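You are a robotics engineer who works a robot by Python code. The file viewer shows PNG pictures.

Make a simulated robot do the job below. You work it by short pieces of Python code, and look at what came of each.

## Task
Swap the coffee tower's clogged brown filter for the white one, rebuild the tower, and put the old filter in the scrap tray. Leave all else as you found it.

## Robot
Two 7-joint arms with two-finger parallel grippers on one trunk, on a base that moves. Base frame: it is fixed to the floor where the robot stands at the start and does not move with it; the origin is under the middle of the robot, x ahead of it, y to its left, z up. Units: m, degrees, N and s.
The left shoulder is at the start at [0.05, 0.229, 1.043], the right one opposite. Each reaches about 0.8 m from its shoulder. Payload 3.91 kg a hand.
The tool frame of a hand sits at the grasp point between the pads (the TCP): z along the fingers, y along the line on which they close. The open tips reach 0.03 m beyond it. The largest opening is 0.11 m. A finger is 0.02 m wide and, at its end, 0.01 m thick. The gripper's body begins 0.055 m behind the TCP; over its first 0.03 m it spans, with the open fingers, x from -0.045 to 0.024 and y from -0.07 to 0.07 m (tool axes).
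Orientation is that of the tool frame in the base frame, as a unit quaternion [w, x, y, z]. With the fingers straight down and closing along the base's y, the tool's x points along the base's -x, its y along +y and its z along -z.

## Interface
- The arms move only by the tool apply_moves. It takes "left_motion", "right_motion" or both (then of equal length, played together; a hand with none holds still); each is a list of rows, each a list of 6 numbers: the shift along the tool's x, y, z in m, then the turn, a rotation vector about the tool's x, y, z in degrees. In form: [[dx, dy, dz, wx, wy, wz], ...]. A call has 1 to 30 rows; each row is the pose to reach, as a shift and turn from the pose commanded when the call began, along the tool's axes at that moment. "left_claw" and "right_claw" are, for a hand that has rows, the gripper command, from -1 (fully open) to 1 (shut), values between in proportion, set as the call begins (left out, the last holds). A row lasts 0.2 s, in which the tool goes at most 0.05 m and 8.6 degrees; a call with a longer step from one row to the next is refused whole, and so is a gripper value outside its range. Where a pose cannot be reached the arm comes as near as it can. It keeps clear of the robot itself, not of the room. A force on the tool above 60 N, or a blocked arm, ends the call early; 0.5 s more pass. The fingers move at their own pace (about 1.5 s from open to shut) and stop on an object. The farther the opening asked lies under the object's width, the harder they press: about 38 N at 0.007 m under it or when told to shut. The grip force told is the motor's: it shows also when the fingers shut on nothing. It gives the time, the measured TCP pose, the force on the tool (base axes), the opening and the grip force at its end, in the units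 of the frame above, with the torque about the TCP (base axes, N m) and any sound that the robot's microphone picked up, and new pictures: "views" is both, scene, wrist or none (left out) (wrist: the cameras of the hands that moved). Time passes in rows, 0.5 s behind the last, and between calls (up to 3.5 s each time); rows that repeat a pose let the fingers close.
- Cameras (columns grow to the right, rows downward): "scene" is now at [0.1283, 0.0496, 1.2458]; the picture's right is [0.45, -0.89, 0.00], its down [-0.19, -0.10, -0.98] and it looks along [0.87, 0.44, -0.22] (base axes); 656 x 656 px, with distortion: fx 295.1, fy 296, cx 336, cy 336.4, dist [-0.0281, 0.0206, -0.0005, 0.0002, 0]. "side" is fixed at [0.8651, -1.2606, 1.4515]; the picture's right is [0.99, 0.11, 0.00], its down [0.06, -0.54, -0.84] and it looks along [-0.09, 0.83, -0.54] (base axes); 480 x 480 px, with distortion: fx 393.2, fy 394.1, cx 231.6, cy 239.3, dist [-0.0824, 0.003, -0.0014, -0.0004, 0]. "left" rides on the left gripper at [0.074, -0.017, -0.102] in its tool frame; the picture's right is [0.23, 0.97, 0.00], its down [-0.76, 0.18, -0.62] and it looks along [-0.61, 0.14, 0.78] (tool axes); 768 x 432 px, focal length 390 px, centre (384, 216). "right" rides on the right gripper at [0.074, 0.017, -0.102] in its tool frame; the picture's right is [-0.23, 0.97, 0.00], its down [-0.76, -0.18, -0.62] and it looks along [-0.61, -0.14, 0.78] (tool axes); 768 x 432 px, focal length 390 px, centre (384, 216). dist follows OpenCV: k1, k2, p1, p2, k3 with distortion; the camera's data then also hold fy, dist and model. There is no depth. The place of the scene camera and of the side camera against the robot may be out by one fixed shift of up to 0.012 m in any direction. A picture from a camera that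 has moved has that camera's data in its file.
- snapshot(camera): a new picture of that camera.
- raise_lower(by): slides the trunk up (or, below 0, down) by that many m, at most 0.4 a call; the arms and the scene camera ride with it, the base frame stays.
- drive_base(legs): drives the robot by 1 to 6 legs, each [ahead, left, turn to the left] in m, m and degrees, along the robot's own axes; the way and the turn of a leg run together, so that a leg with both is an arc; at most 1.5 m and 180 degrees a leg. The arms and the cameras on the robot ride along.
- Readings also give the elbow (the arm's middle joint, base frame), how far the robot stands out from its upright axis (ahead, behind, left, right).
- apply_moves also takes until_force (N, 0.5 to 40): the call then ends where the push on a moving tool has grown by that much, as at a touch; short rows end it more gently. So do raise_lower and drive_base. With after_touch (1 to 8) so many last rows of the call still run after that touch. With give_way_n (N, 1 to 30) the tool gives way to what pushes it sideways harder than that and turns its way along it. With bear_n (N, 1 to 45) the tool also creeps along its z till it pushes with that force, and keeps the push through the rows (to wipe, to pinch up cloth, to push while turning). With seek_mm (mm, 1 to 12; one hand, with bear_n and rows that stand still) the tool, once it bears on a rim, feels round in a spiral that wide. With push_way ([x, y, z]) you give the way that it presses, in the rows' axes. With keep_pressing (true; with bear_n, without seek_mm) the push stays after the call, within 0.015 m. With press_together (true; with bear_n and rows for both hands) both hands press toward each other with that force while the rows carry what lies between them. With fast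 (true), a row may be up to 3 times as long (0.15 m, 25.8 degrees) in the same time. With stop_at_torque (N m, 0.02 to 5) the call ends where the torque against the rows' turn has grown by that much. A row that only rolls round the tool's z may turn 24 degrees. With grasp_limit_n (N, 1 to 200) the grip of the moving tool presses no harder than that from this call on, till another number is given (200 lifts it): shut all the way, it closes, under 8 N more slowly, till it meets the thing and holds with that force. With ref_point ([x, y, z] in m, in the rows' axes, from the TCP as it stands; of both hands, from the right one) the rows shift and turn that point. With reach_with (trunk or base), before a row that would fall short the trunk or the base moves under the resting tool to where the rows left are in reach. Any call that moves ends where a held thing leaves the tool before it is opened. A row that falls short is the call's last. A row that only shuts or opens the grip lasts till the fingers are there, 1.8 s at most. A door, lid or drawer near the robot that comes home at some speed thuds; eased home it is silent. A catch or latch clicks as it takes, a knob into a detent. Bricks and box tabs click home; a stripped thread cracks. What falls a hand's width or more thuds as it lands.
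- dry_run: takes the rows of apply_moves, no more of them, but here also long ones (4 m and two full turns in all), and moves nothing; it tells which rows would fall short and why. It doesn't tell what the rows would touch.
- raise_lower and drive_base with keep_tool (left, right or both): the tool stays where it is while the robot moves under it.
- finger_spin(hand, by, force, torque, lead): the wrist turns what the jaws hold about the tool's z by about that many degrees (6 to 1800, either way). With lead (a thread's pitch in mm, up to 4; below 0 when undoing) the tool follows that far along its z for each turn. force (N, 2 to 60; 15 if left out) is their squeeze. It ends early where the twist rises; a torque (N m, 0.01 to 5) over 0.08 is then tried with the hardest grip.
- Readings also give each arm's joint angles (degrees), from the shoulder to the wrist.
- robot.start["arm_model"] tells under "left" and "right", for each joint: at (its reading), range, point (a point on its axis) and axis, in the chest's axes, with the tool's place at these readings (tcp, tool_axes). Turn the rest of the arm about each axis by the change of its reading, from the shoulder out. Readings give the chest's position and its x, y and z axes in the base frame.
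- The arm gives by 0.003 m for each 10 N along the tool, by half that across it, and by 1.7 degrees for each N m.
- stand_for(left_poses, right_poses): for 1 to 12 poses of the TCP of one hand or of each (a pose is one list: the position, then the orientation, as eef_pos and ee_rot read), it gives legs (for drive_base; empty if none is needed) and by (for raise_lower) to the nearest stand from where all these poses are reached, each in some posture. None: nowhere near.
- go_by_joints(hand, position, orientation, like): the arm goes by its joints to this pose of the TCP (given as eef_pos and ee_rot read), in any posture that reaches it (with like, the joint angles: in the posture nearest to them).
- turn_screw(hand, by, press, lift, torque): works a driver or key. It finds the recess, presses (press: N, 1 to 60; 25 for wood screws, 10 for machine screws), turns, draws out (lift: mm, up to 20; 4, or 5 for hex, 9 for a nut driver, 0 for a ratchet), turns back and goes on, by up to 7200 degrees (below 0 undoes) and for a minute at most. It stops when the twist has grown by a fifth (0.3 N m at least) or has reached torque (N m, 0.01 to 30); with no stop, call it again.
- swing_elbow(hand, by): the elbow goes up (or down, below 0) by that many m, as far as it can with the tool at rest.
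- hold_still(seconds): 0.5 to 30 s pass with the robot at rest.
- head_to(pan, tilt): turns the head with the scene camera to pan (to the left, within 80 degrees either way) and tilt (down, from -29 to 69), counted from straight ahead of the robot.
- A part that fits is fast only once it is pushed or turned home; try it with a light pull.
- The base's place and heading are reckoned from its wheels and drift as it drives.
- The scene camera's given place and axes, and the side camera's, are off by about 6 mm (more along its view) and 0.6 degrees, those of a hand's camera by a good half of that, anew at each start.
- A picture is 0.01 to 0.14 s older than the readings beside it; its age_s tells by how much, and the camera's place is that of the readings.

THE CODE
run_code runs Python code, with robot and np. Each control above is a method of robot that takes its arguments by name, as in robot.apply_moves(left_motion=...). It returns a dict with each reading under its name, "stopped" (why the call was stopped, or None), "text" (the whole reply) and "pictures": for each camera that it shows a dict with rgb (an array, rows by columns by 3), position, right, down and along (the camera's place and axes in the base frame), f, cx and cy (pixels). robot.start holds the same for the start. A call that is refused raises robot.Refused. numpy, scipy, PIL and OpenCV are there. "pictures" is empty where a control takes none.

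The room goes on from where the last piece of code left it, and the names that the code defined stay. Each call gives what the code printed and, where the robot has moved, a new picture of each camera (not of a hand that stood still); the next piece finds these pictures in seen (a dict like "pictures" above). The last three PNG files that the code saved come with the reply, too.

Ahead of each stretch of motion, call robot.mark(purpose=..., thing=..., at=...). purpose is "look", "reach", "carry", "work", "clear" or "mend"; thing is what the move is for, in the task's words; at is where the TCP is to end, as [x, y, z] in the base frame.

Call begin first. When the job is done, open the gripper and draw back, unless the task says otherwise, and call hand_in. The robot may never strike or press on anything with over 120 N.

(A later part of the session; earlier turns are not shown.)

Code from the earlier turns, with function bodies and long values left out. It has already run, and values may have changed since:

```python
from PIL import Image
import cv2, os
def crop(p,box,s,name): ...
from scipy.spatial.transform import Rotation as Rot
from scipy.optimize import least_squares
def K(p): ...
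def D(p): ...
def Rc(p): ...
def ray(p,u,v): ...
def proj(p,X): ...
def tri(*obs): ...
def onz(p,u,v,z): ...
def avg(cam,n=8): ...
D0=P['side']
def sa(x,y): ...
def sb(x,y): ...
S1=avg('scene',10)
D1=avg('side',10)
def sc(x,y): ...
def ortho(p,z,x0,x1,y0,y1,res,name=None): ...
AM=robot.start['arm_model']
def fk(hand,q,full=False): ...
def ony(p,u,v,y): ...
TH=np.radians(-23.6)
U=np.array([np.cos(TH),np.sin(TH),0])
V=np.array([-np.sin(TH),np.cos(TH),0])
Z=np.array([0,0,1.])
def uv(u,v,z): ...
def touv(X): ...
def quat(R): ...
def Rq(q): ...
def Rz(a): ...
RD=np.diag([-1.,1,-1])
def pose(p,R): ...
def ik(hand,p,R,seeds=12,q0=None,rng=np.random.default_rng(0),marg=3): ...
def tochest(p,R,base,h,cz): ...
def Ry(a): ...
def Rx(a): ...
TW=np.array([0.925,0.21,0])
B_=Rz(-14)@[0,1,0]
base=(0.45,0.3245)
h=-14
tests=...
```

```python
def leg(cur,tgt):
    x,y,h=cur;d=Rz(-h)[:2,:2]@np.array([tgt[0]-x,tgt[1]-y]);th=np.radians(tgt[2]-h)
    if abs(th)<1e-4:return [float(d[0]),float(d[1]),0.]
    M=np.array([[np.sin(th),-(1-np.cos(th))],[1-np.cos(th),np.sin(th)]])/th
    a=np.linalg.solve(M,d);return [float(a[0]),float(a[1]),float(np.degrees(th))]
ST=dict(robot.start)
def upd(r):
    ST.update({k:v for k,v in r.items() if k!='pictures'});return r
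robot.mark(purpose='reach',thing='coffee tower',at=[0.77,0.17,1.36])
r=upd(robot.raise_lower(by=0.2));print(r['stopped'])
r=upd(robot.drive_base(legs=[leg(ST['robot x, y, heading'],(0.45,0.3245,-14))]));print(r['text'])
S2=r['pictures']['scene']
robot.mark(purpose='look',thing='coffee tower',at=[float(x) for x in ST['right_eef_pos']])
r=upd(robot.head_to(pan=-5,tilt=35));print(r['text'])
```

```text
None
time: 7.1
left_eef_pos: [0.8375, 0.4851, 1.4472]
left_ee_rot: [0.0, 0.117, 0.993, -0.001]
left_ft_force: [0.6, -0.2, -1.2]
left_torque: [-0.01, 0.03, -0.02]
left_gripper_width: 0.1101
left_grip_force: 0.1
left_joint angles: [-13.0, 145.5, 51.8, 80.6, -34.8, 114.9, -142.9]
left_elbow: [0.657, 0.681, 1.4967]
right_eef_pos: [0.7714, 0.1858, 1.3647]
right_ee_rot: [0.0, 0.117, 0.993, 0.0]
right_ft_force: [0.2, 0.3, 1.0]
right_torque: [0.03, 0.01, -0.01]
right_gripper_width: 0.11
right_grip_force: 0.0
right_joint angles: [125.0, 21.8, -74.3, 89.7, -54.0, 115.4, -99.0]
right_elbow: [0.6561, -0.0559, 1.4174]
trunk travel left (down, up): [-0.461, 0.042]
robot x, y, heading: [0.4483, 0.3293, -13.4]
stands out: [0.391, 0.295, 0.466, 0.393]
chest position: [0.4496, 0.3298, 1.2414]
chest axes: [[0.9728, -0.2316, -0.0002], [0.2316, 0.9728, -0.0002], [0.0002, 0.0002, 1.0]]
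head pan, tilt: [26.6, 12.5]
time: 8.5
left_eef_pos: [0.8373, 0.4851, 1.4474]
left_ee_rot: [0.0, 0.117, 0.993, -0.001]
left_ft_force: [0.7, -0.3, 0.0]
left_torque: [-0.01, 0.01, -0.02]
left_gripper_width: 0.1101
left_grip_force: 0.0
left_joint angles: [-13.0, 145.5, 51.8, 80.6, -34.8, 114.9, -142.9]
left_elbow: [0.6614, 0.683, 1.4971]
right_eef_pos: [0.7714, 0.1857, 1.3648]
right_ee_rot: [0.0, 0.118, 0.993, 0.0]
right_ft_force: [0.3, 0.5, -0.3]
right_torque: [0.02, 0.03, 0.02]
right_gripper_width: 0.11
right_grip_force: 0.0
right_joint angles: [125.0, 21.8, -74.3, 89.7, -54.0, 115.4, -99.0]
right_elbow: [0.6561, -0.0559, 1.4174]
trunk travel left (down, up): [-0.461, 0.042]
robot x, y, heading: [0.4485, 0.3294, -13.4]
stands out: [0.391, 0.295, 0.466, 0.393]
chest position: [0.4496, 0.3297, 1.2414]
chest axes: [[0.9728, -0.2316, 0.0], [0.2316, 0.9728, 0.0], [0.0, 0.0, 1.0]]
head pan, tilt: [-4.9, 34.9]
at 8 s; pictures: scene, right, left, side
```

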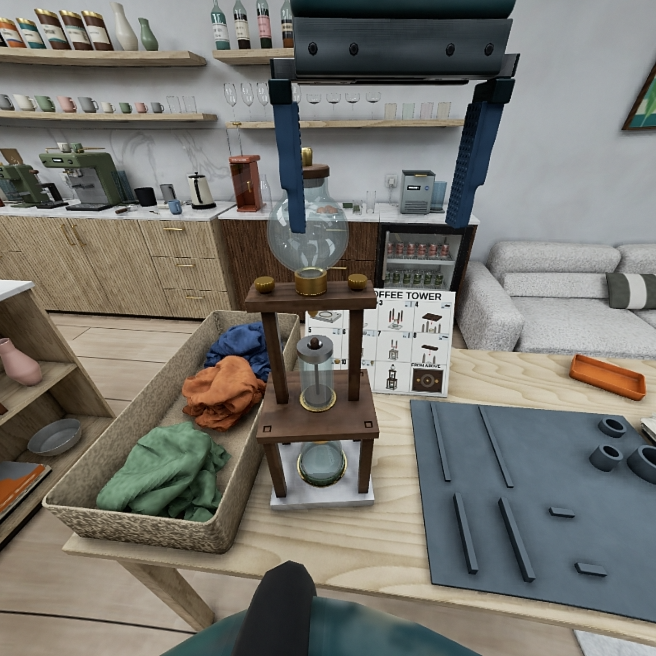

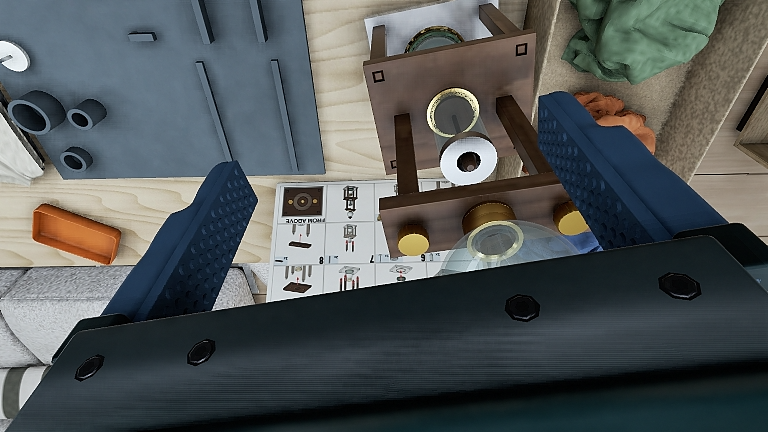

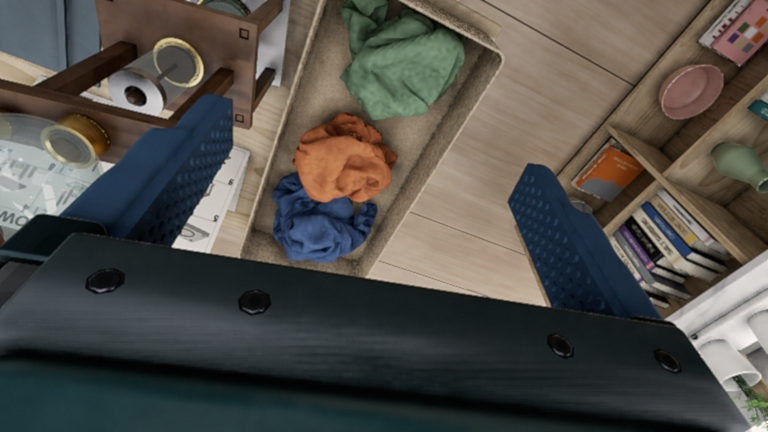

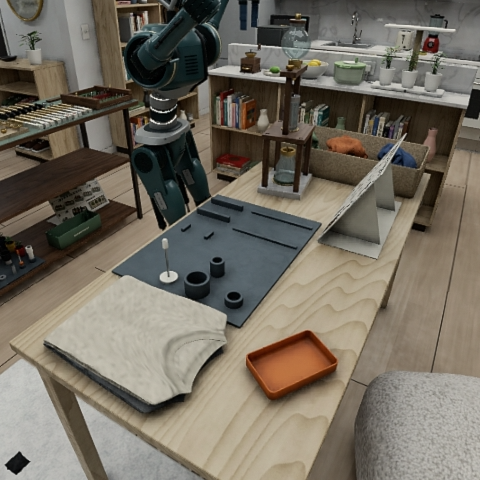

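```python
S3=avg('scene',10);R3=avg('right',10);L3=avg('left',10)
crop(S3,(235,135,395,445),4,'a.png')
im=Image.fromarray(R3['rgb']).crop((350,0,620,290)).rotate(180);im.resize((1080,1160),Image.LANCZOS).save('b.png')
im=Image.fromarray(R3['rgb']).crop((260,170,460,310)).rotate(180);im.resize((1400,980),Image.LANCZOS).save('c.png')
```

```text
at 8 s; pictures: a.png, b.png, c.png
```

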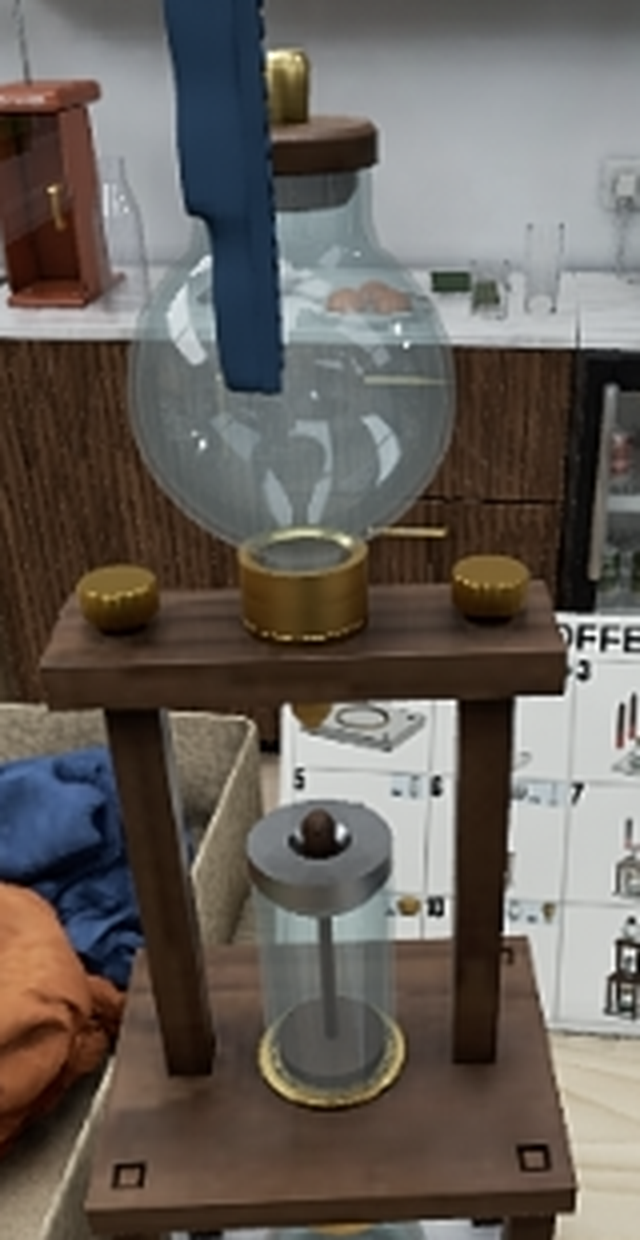

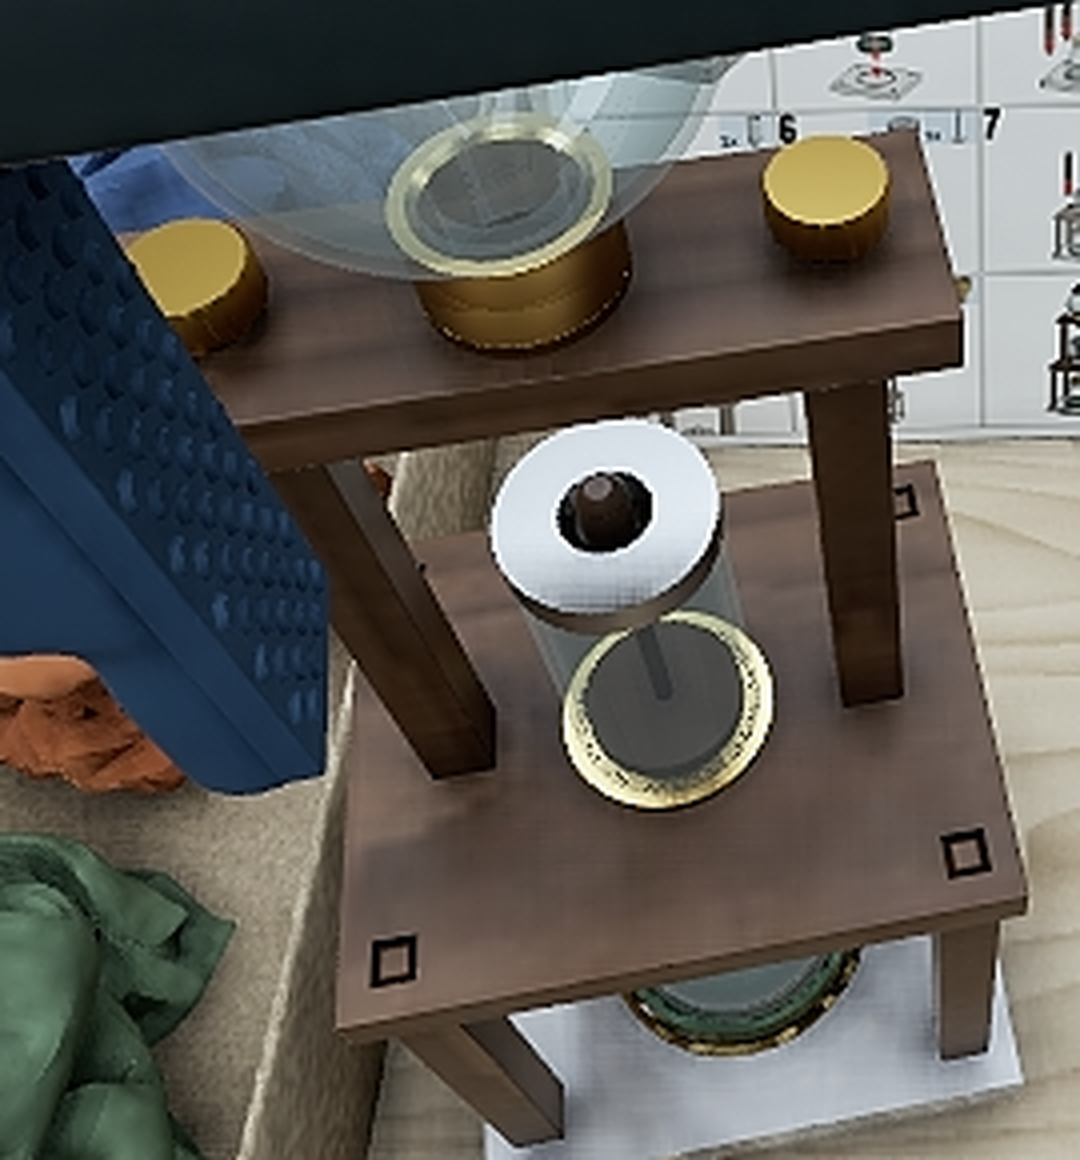

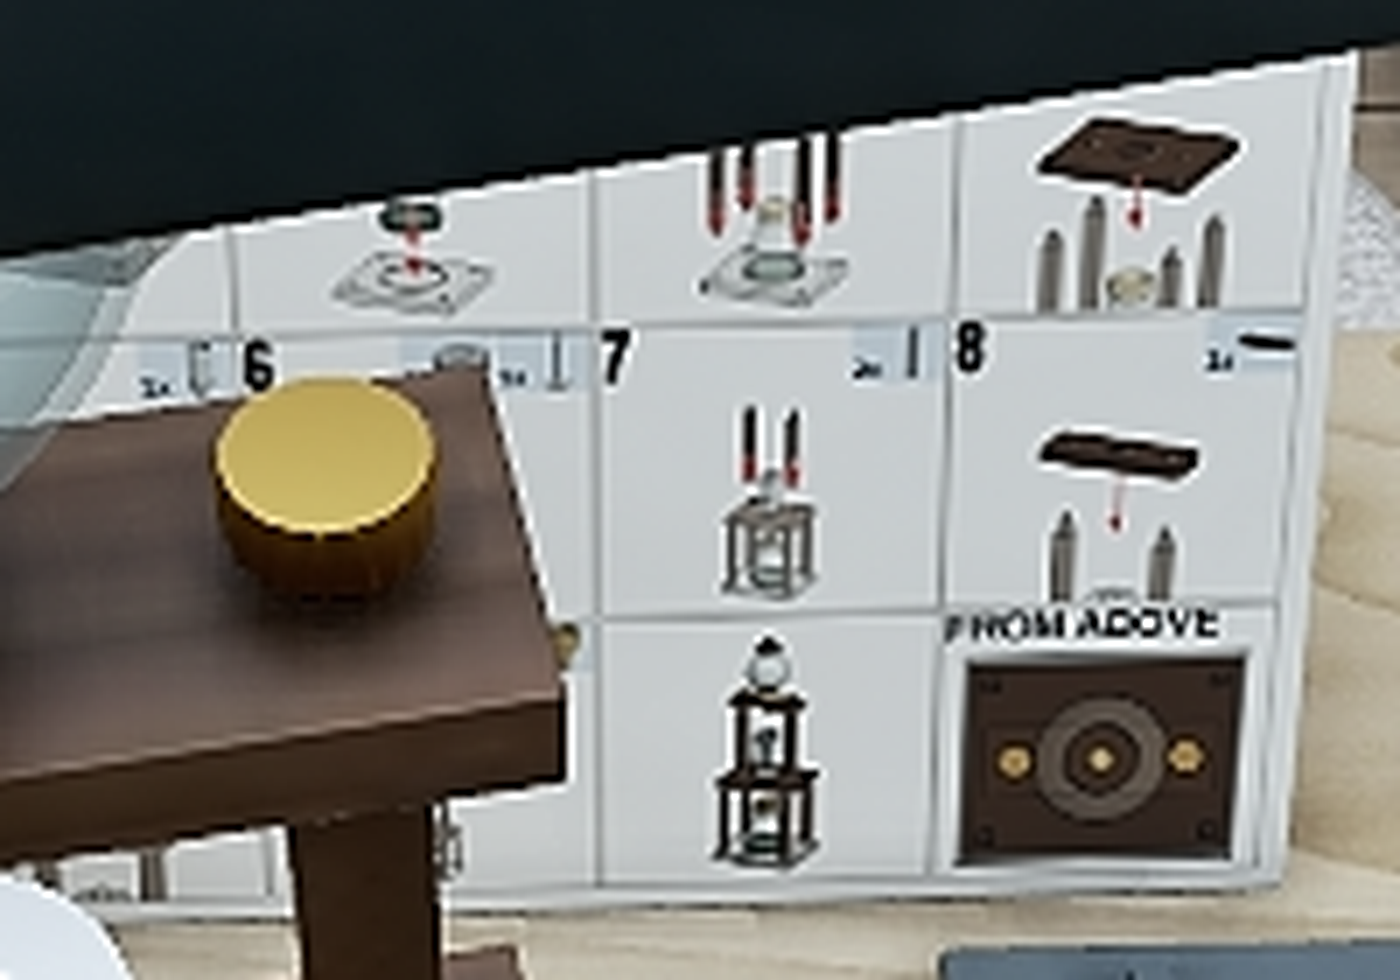

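```python
def zoom(p,box,s,name,step=10,gamma=1.0,marks=None):
    from PIL import ImageDraw
    a=p['rgb'] if isinstance(p,dict) else p
    a=(255*(a/255.)**gamma).astype(np.uint8)
    im=Image.fromarray(a).crop(box);im=im.resize((im.width*s,im.height*s),Image.BICUBIC);d=ImageDraw.Draw(im)
    for x in range((box[0]//step+1)*step,box[2],step):
        X=(x-box[0]+.5)*s;d.line([(X,0),(X,8)],fill=(255,0,0));d.text((X+2,8),str(x),fill=(255,255,0))
    for y in range((box[1]//step+1)*step,box[3],step):
        Y=(y-box[1]+.5)*s;d.line([(0,Y),(8,Y)],fill=(255,0,0));d.text((10,Y-5),str(y),fill=(255,255,0))
    if marks is not None:
        for u,v in marks:
            X=(u-box[0]+.5)*s;Y=(v-box[1]+.5)*s;d.ellipse([X-1.5,Y-1.5,X+1.5,Y+1.5],fill=(255,0,255))
    im.save(name)
zoom(S3,(295,280,460,400),7,'a.png')
zoom(L3,(0,0,300,260),4,'b.png',step=20,gamma=.8)
zoom(S2,(400,280,656,656),3,'c.png',step=20)
```

```text
at 8 s; pictures: a.png, b.png, c.png
```

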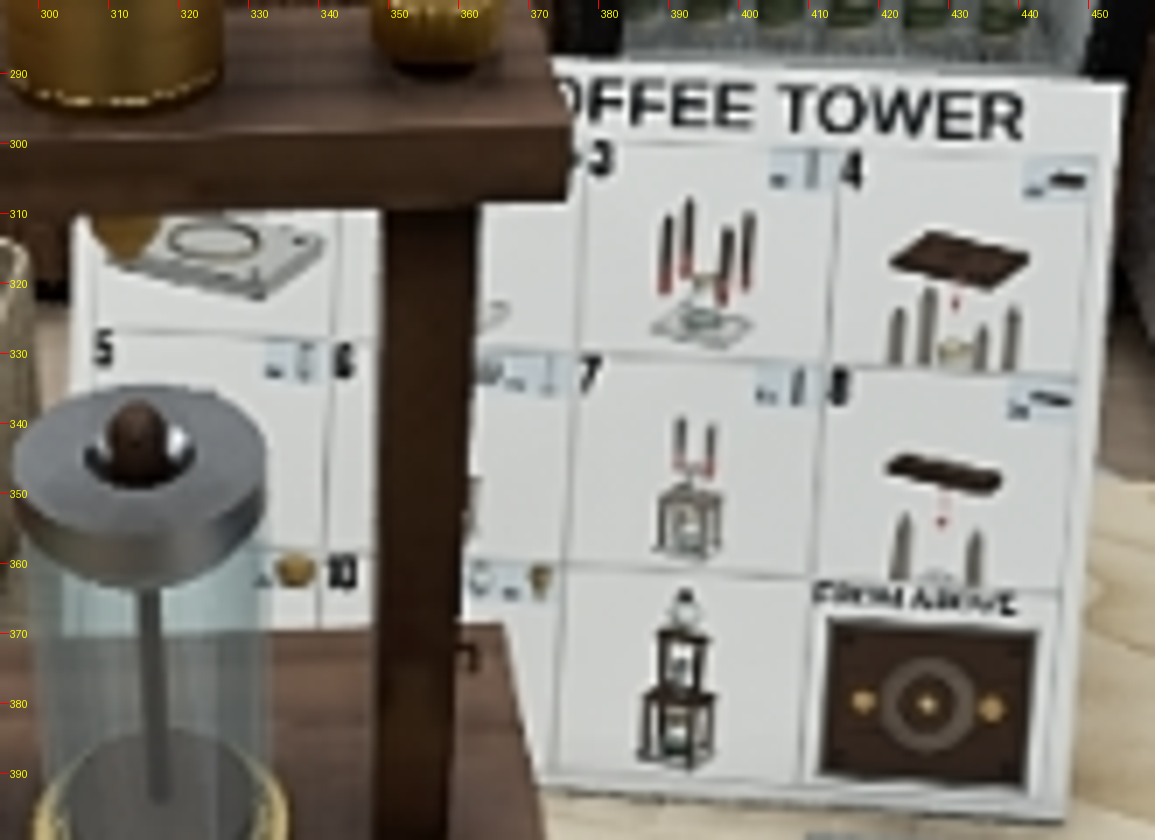

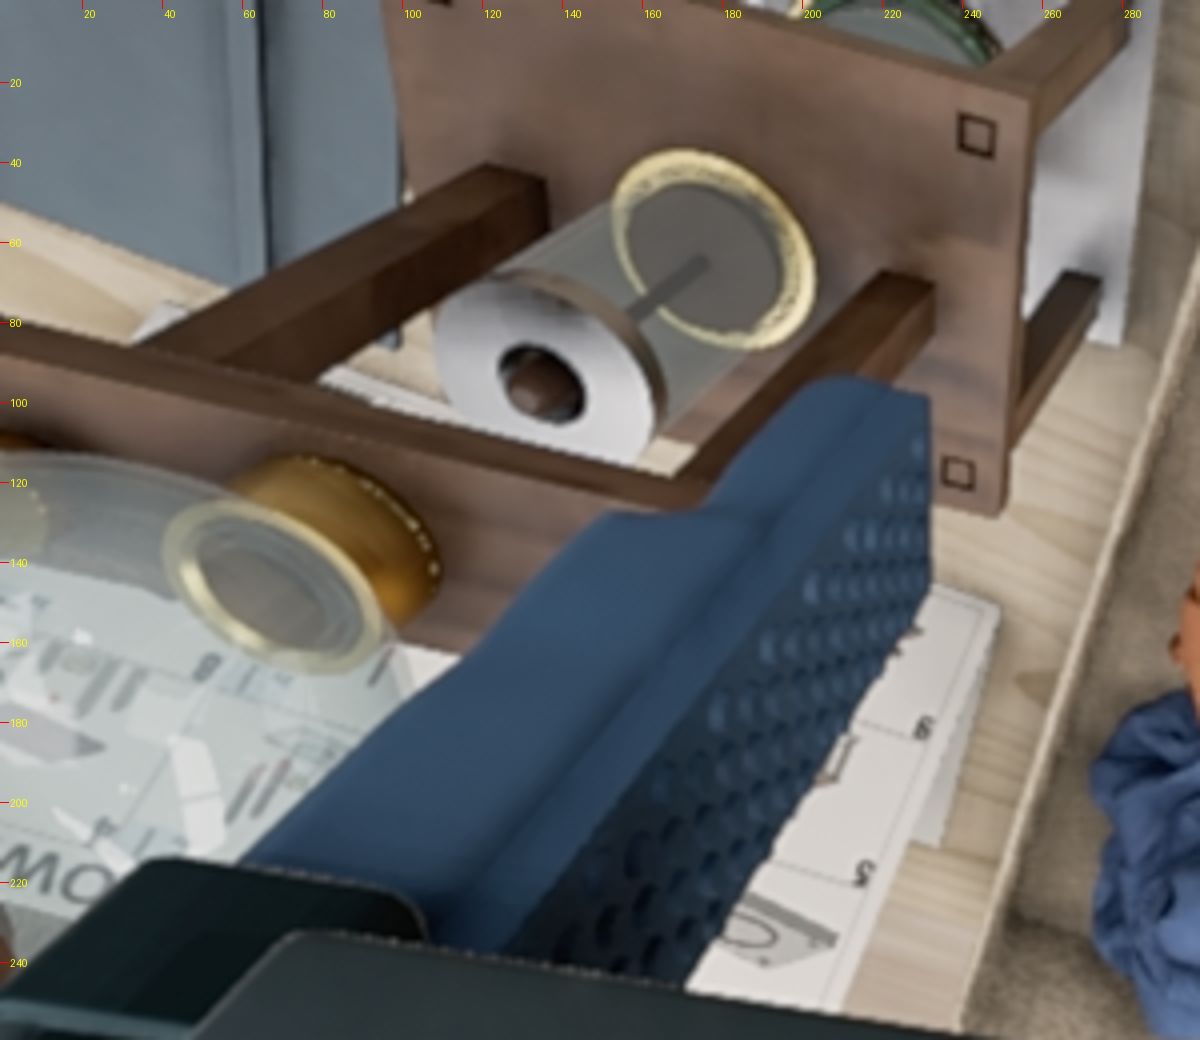

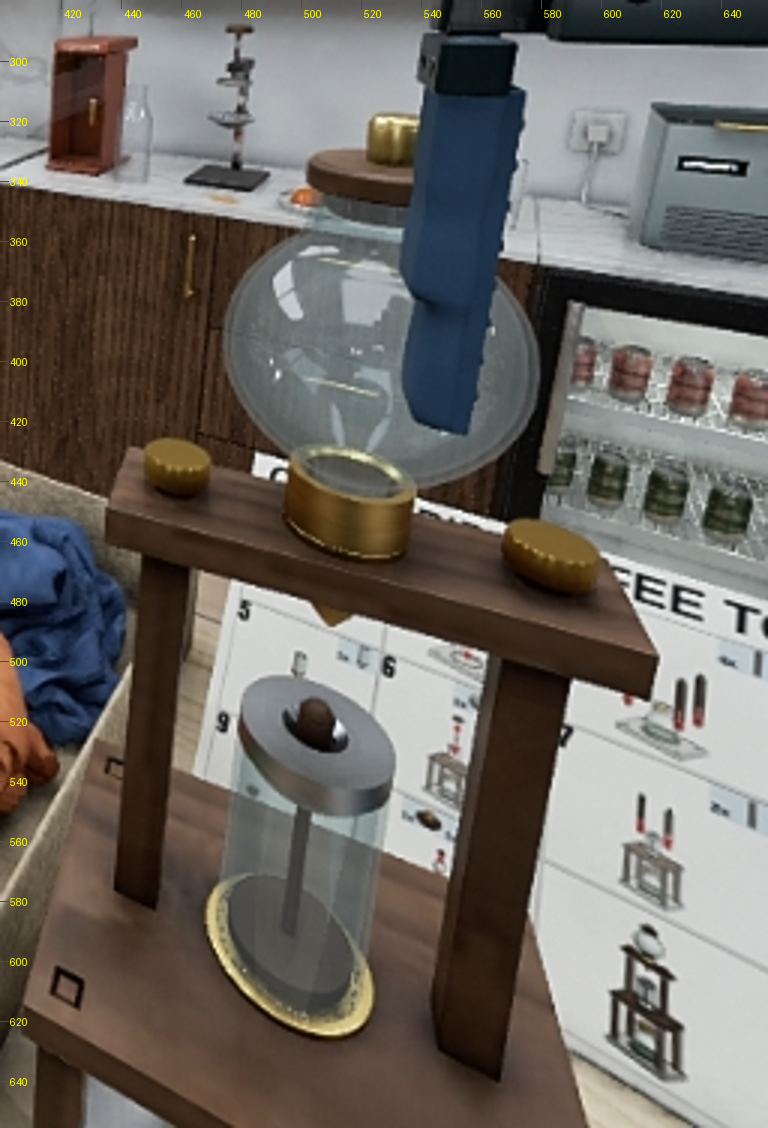

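```python
zoom(S3,(240,265,390,445),6,'a.png',gamma=.7)
zoom(R3,(355,20,595,265),5,'b.png',gamma=.7)
zoom(R3,(418,250,442,272),30,'c.png',gamma=1.5)
```

```text
at 8 s; pictures: a.png, b.png, c.png
```

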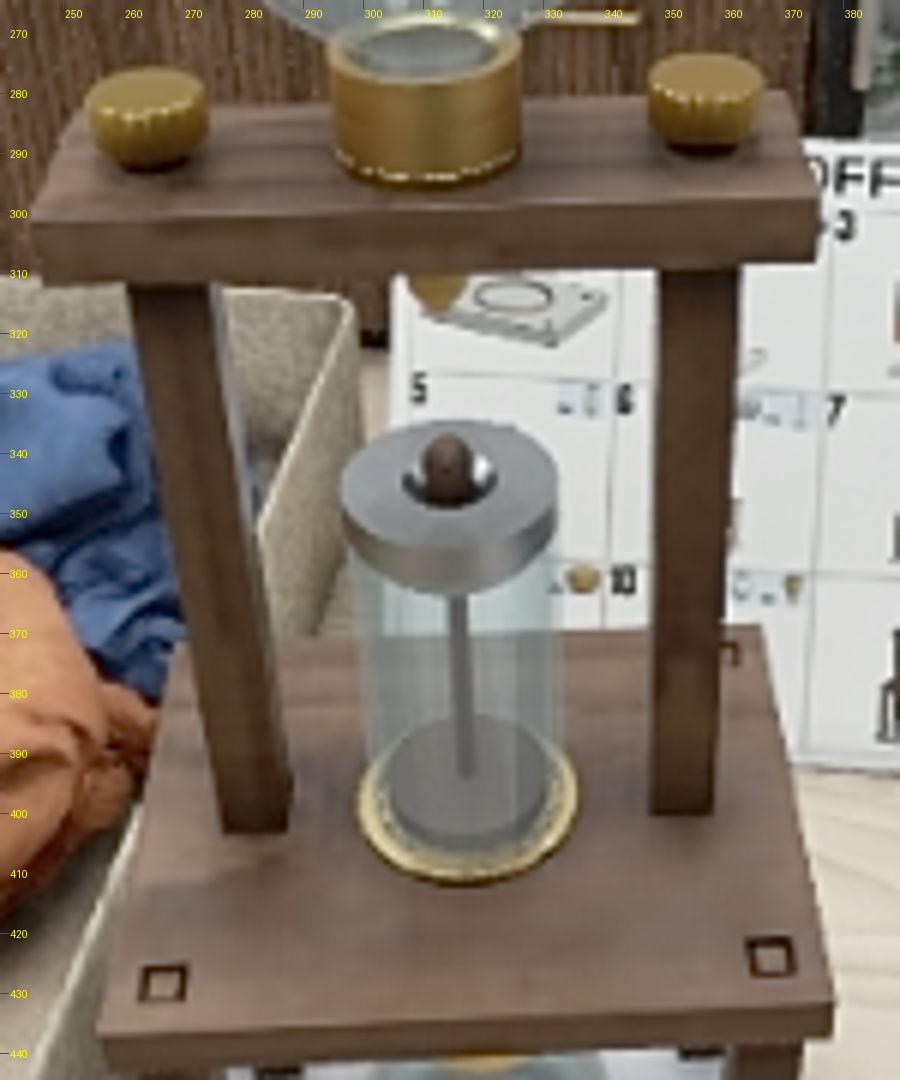

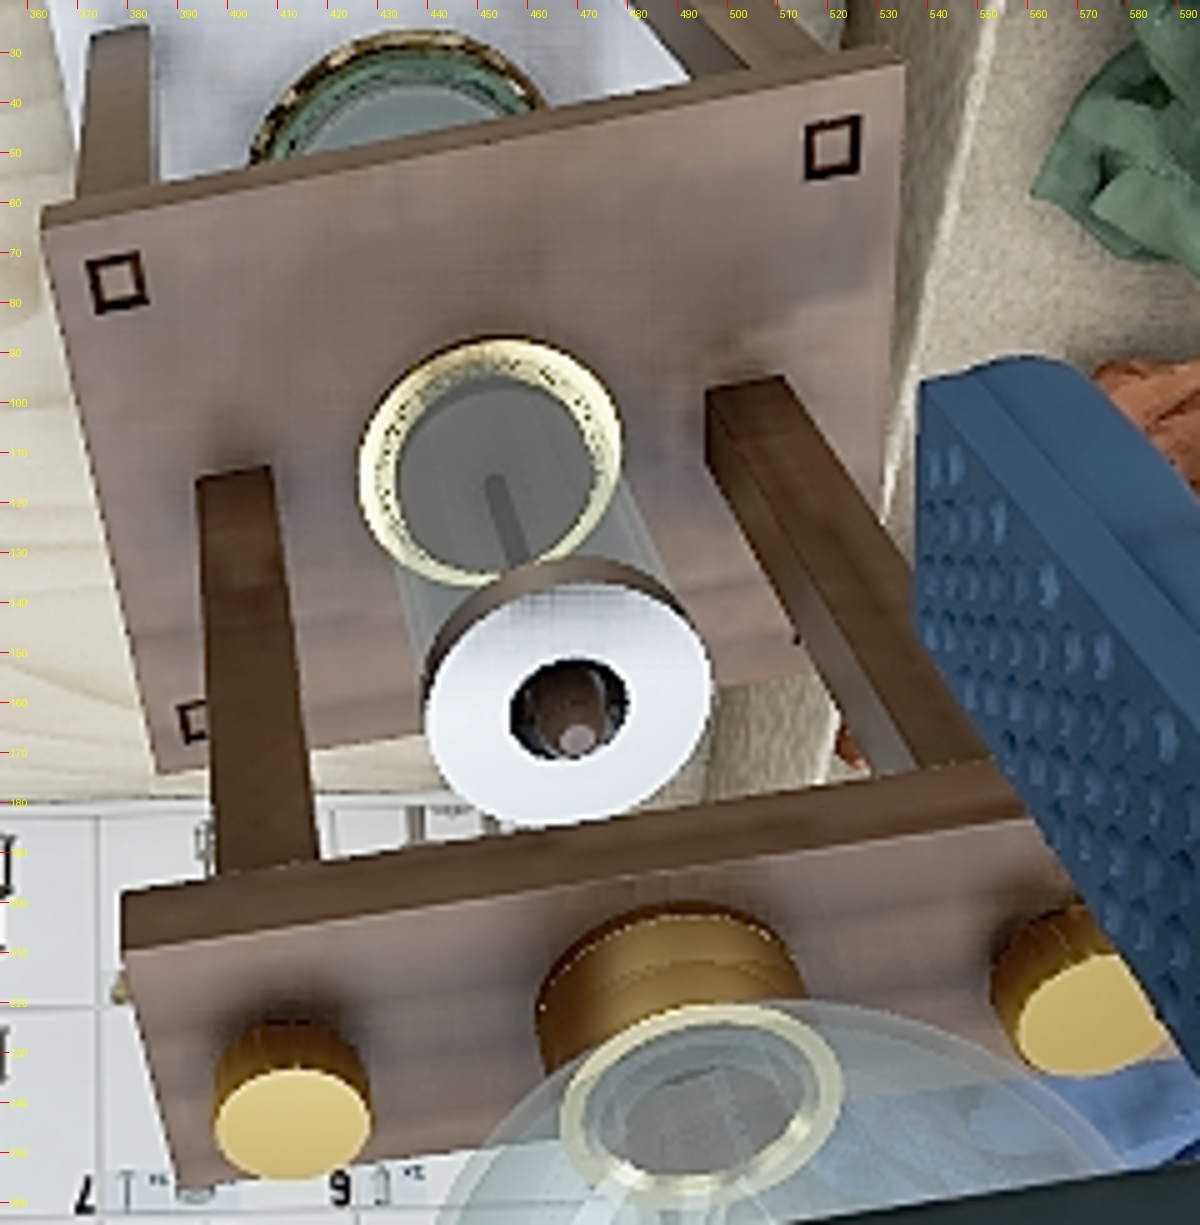

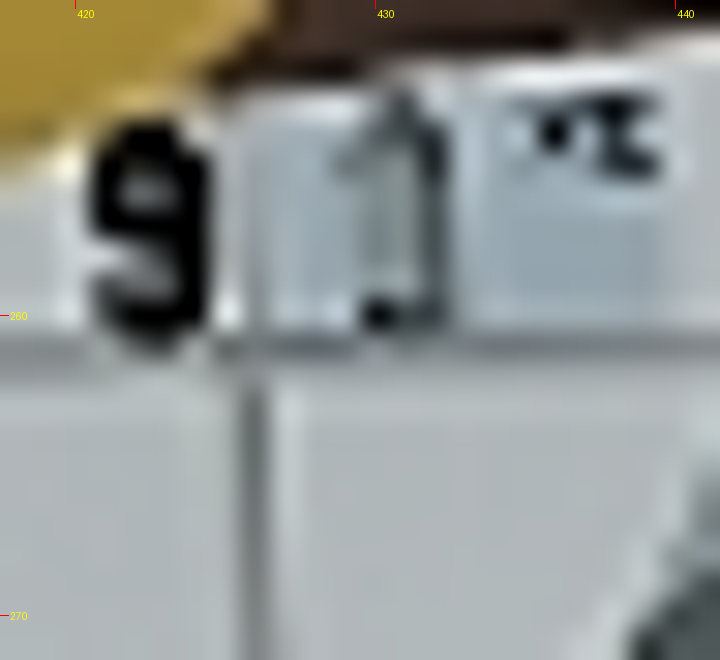

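```python
def toolpts(hand,pts,st=None):
    st=st or ST;return np.array(st[hand+'_eef_pos'])+np.array(pts)@Rq(st[hand+'_ee_rot']).T
tips=[[sx*.01,sy*.055,.03] for sx in(-1,1) for sy in(-1,1)]+[[sx*.01,sy*.065,.03] for sx in(-1,1) for sy in(-1,1)]
def tile(names,out,cols=2):
    ims=[Image.open(n) for n in names];w=max(i.width for i in ims);h=max(i.height for i in ims)
    o=Image.new('RGB',(w*cols,h*((len(ims)+cols-1)//cols)))
    for k,i in enumerate(ims):o.paste(i,((k%cols)*w,(k//cols)*h))
    o.save(out)
mS=proj(S3,toolpts('right',tips));mR=proj(R3,toolpts('right',tips));mL=proj(L3,toolpts('left',tips))
zoom(S3,(270,195,330,245),9,'t1.png',gamma=.6,marks=mS);zoom(S3,(430,190,490,240),9,'t2.png',gamma=.6,marks=mS)
zoom(R3,(200,145,275,220),7,'t3.png',gamma=.6,marks=mR);zoom(R3,(520,80,595,155),7,'t4.png',gamma=.6,marks=mR)
zoom(L3,(180,80,255,155),7,'t5.png',gamma=.6,marks=mL);zoom(L3,(495,145,570,220),7,'t6.png',gamma=.6,marks=mL)
tile(['t1.png','t2.png'],'a.png');tile(['t3.png','t4.png','t5.png','t6.png'],'b.png')
for n in ['t%d.png'%i for i in range(1,7)]:os.remove(n)
print(mS,mR,mL)
```

```text
[[454.3875 235.7663]
 [312.8217 239.0246]
 [465.7567 243.867 ]
 [313.3374 247.6727]
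 [466.7215 235.508 ]
 [299.4518 239.3786]
 [478.987  243.5601]
 [298.893  248.0827]] [[261.3752 201.514 ]
 [532.7028 148.4824]
 [239.7549 160.8593]
 [533.0711  98.4024]
 [239.2398 205.8404]
 [560.2162 143.1049]
 [216.0449 165.908 ]
 [563.0946  92.0094]] [[238.1111 149.7002]
 [506.4728 202.5039]
 [238.1728 100.2434]
 [527.9292 162.3513]
 [210.8813 144.3424]
 [528.3527 206.809 ]
 [208.4973  93.8826]
 [551.3387 167.3691]]
at 8 s; pictures: a.png, b.png
```

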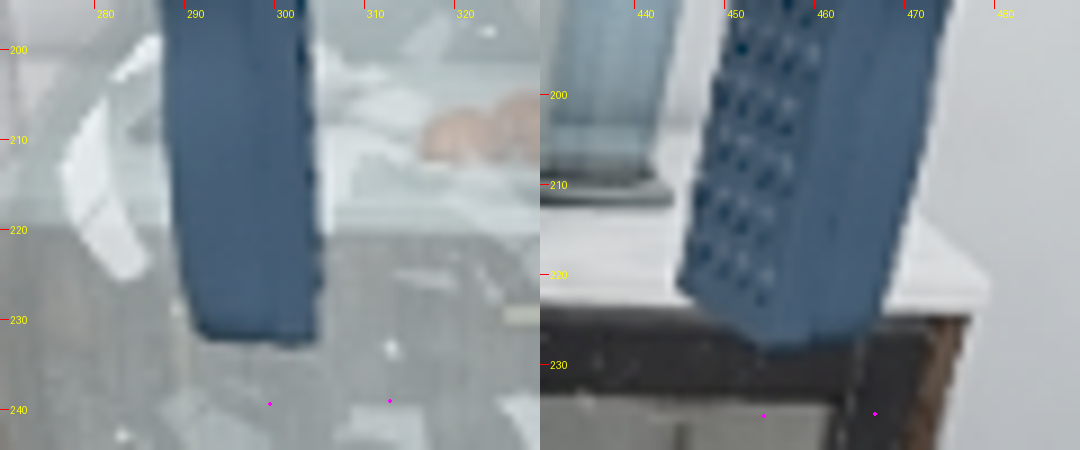

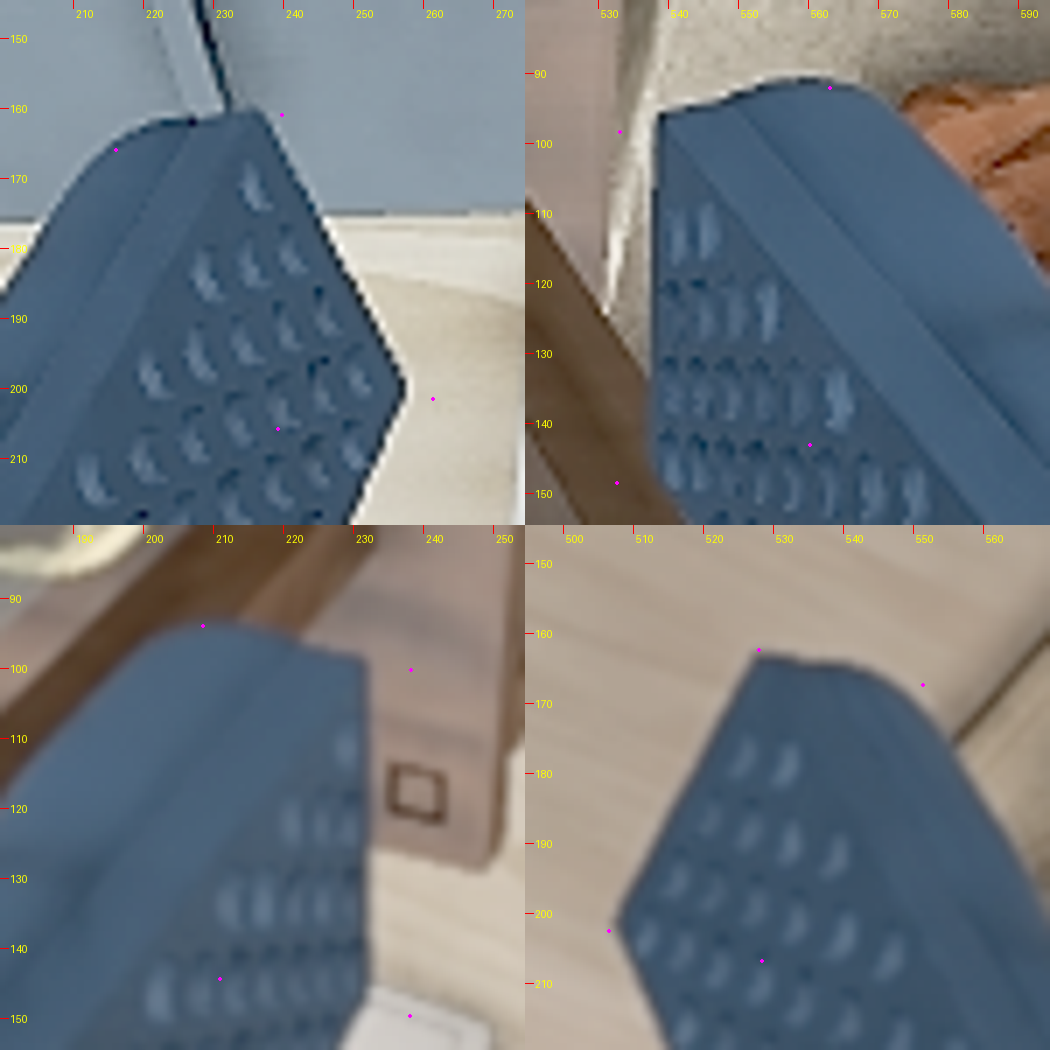

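```python
def zz(box,s,d):return {k:(box[0]+v[0]/s-.5,box[1]+v[1]/s-.5) for k,v in d.items()}
oS=zz((240,265),6,dict(sqFL=(163,983),sqFR=(770,957),dFL=(99,1038),dFR=(834,1001),dBR=(760,624),dBL=(175,642),pFR=(818,197),pFRb=(816,260),pFL=(31,223),pBR=(783,90),kR=(706,78),kL=(146,92),lid=(449,484),ring=(467,800),ftop=(446,445),stem=(467,775),poRl=(650,816),poRr=(713,815),poLl=(223,833),poLr=(287,832)))
oR=zz((355,20),5,dict(sqFR=(117,283),sqFL=(832,148),dFR=(42,228),dFL=(903,66),dBR=(158,774),pFRb=(121,892),pFR=(122,953),pBR=(178,1190),kR=(293,1124),kL=(1095,1015),lid=(570,708),ring=(490,461),ftop=(576,738),stem=(495,481),poRr=(196,479),poRl=(270,465),poLr=(706,390),poLl=(783,375)))
oL=zz((0,0),4,dict(sqFL=(976,135),dFL=(1032,100),dBL=(1000,516),lid=(542,383),ring=(714,249),ftop=(526,393),stem=(705,260),poRr=(487,163),poRl=(545,180),poLr=(885,269),poLl=(934,286)))
ST3=dict(ST)
def corr(p,c):
    q=dict(p);R=Rc(p);R2=Rot.from_rotvec(c[3:]).as_matrix()@R
    q['position']=np.array(p['position'])+R.T@c[:3];q['right'],q['down'],q['along']=R2;return q
VIEWS=[('scene',S3,oS),('right',R3,oR),('left',L3,oL)]
FING=[('scene',S3,'right',ST3,(1,1),(304.7,233.2)),('scene',S3,'right',ST3,(1,-1),(455.3,228.5)),('scene',S3,'right',ST3,(-1,-1),(444.8,221.5)),
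('right',R3,'right',ST3,(1,-1),(236,160.2)),('right',R3,'right',ST3,(-1,-1),(257.7,200)),('right',R3,'right',ST3,(1,1),(538.5,96)),('right',R3,'right',ST3,(-1,1),(537,146)),
('left',L3,'left',ST3,(1,-1),(231.8,98.5)),('left',L3,'left',ST3,(-1,-1),(232.3,147)),('left',L3,'left',ST3,(1,1),(527.7,163)),('left',L3,'left',ST3,(-1,1),(507.2,201))]
def BA(VIEWS,FING,show=True):
    names=sorted({k for _,_,o in VIEWS for k in o if sum(k in oo for _,_,oo in VIEWS)>1})
    X0=np.array([tri(*[(p,*o[k]) for _,p,o in VIEWS if k in o])[0] for k in names])
    ci={'scene':0,'right':1,'left':2}
    def res(x):
        C=x[:18].reshape(3,6);g=x[18:21];X=dict(zip(names,x[21:].reshape(-1,3)));r=[]
        for c,p,o in VIEWS:
            ks=[k for k in o if k in X];r+=list(((proj(corr(p,C[ci[c]]),[X[k] for k in ks])-np.array([o[k] for k in ks]))/.5).ravel())
        for c,p,h,st,(sx,sy),o in FING:
            w=st[h+'_gripper_width']/2
            r+=list((proj(corr(p,C[ci[c]]),toolpts(h,[[sx*g[0],sy*(w+g[1]),g[2]]],st))[0]-o)/.7)
        r+=list(C[0,:3]/.008)+list(C[0,3:]/.008)+list((C[1:,:3]/.0025).ravel())+list((C[1:,3:]/.004).ravel())+[(g[0]-.01)/.001,g[1]/.001,(g[2]-.03)/.002]
        dk=[X[k][2] for k in('dFL','dFR','dBR','dBL','poRl','poRr','poLl','poLr') if k in X];r+=list((np.array(dk)-np.mean(dk))/.001)
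        return np.array(r)
    s=least_squares(res,np.r_[np.zeros(18),.01,0,.03,X0.ravel()],loss='soft_l1',x_scale=.001)
    C=s.x[:18].reshape(3,6);X=dict(zip(names,s.x[21:].reshape(-1,3)))
    if show:print('rms',np.sqrt(np.mean(res(s.x)**2)),'\n',C,s.x[18:21])
    return dict(zip(ci,C)),X
CAL,X=BA(VIEWS,FING)
for k,v in X.items():print(k,v)
d=X['sqFL']-X['sqFR'];print('yaw',np.degrees(np.arctan2(d[1],d[0]))-90,np.linalg.norm(d))
d=X['dFL']-X['dFR'];print('yaw',np.degrees(np.arctan2(d[1],d[0]))-90,np.linalg.norm(d))
```

```text
rms 0.5185810604751964 
 [[ 0.0043  0.0102 -0.006   0.0057 -0.0044 -0.0099]
 [-0.0001  0.0002  0.0018  0.0036 -0.0009  0.0016]
 [ 0.0006  0.0011  0.0007 -0.0016 -0.0021 -0.0004]] [0.0097 0.0007 0.0292]
dBL [1.0306 0.2776 0.995 ]
dBR [0.977  0.0864 0.9948]
dFL [0.8836 0.3194 0.9937]
dFR [0.8287 0.1293 0.995 ]
ftop [0.93   0.2031 1.1276]
kL [0.947  0.2638 1.2294]
kR [0.9127 0.1417 1.2289]
lid [0.9296 0.2033 1.1174]
pBR [0.9326 0.1115 1.2128]
pFR [0.8801 0.1268 1.212 ]
pFRb [0.8789 0.127  1.1968]
poLl [0.9419 0.2756 0.9956]
poLr [0.937  0.258  0.9948]
poRl [0.9067 0.1528 0.9954]
poRr [0.9017 0.1346 0.9949]
ring [0.9285 0.2036 0.9991]
sqFL [0.8935 0.3002 0.9957]
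sqFR [0.8483 0.1392 0.9944]
stem [0.9299 0.2032 1.0075]
yaw -15.688338433408504 0.1672347470518335
yaw -16.105411079618577 0.19791611442766394
at 8 s; pictures: none, as the robot has not moved
```

```python
def cc(cam,p):return corr(p,CAL[cam])
TW=np.array([0.9296,0.2033,0]);YAW=-15.8;A_=Rz(YAW)@[1,0,0];B_=Rz(YAW)@[0,1,0]
def onaxis(p,u,v,ax):
    o,d=ray(p,u,v);t=(ax[:2]-o[:2])@d[:2]/(d[:2]@d[:2]);Xp=o+t*d
    return Xp[2],float(np.cross(d[:2]/np.linalg.norm(d[:2]),(Xp-ax)[:2]))
Sc=cc('scene',S3);Rr=cc('right',R3);Lc=cc('left',L3)
for n,q in dict(valvetip=(436,315),lidL=(341,487),lidR=(557,483),glassL=(356,620),glassR=(559,620),ringL=(357,802),ringR=(578,797),discL=(390,780),discR=(543,778),knobL=(424,470),knobR=(472,470),holeL=(403,480),holeR=(497,478),stemL=(451,650),stemR=(469,650)).items():
    print(n,np.round(onaxis(Sc,*zz((240,265),6,{0:q})[0],TW),4))
def circ(c,r,z,n=48):
    t=np.linspace(0,2*np.pi,n,endpoint=False);return np.c_[c[0]+r*np.cos(t),c[1]+r*np.sin(t),np.full(n,z)]
M=np.vstack([circ(TW,.0275,1.1174),circ(TW,.0275,1.104),circ(TW,.033,.998),circ(TW,.022,1.0075),circ(TW,.0115,1.1174,24)])
zoom(S3,(285,300,345,420),9,'a.png',gamma=.8,marks=proj(Sc,M));zoom(R3,(415,75,505,195),9,'b.png',gamma=.8,marks=proj(Rr,M))
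zoom(S1,(385,345,440,405),16,'c.png',gamma=.7)
```

```text
valvetip [1.1684 0.0006]
lidL [1.1192 0.028 ]
lidR [ 1.1162 -0.0286]
glassL [1.0734 0.0277]
glassR [ 1.0685 -0.0285]
ringL [1.0029 0.033 ]
ringR [ 0.998  -0.0334]
discL [1.0096 0.0227]
discR [ 1.0057 -0.0229]
knobL [1.1216 0.0062]
knobR [ 1.1206 -0.0063]
holeL [1.119  0.0118]
holeR [ 1.1178 -0.0128]
stemL [1.0582 0.0021]
stemR [ 1.0577 -0.0029]
at 8 s; pictures: a.png, b.png, c.png
```

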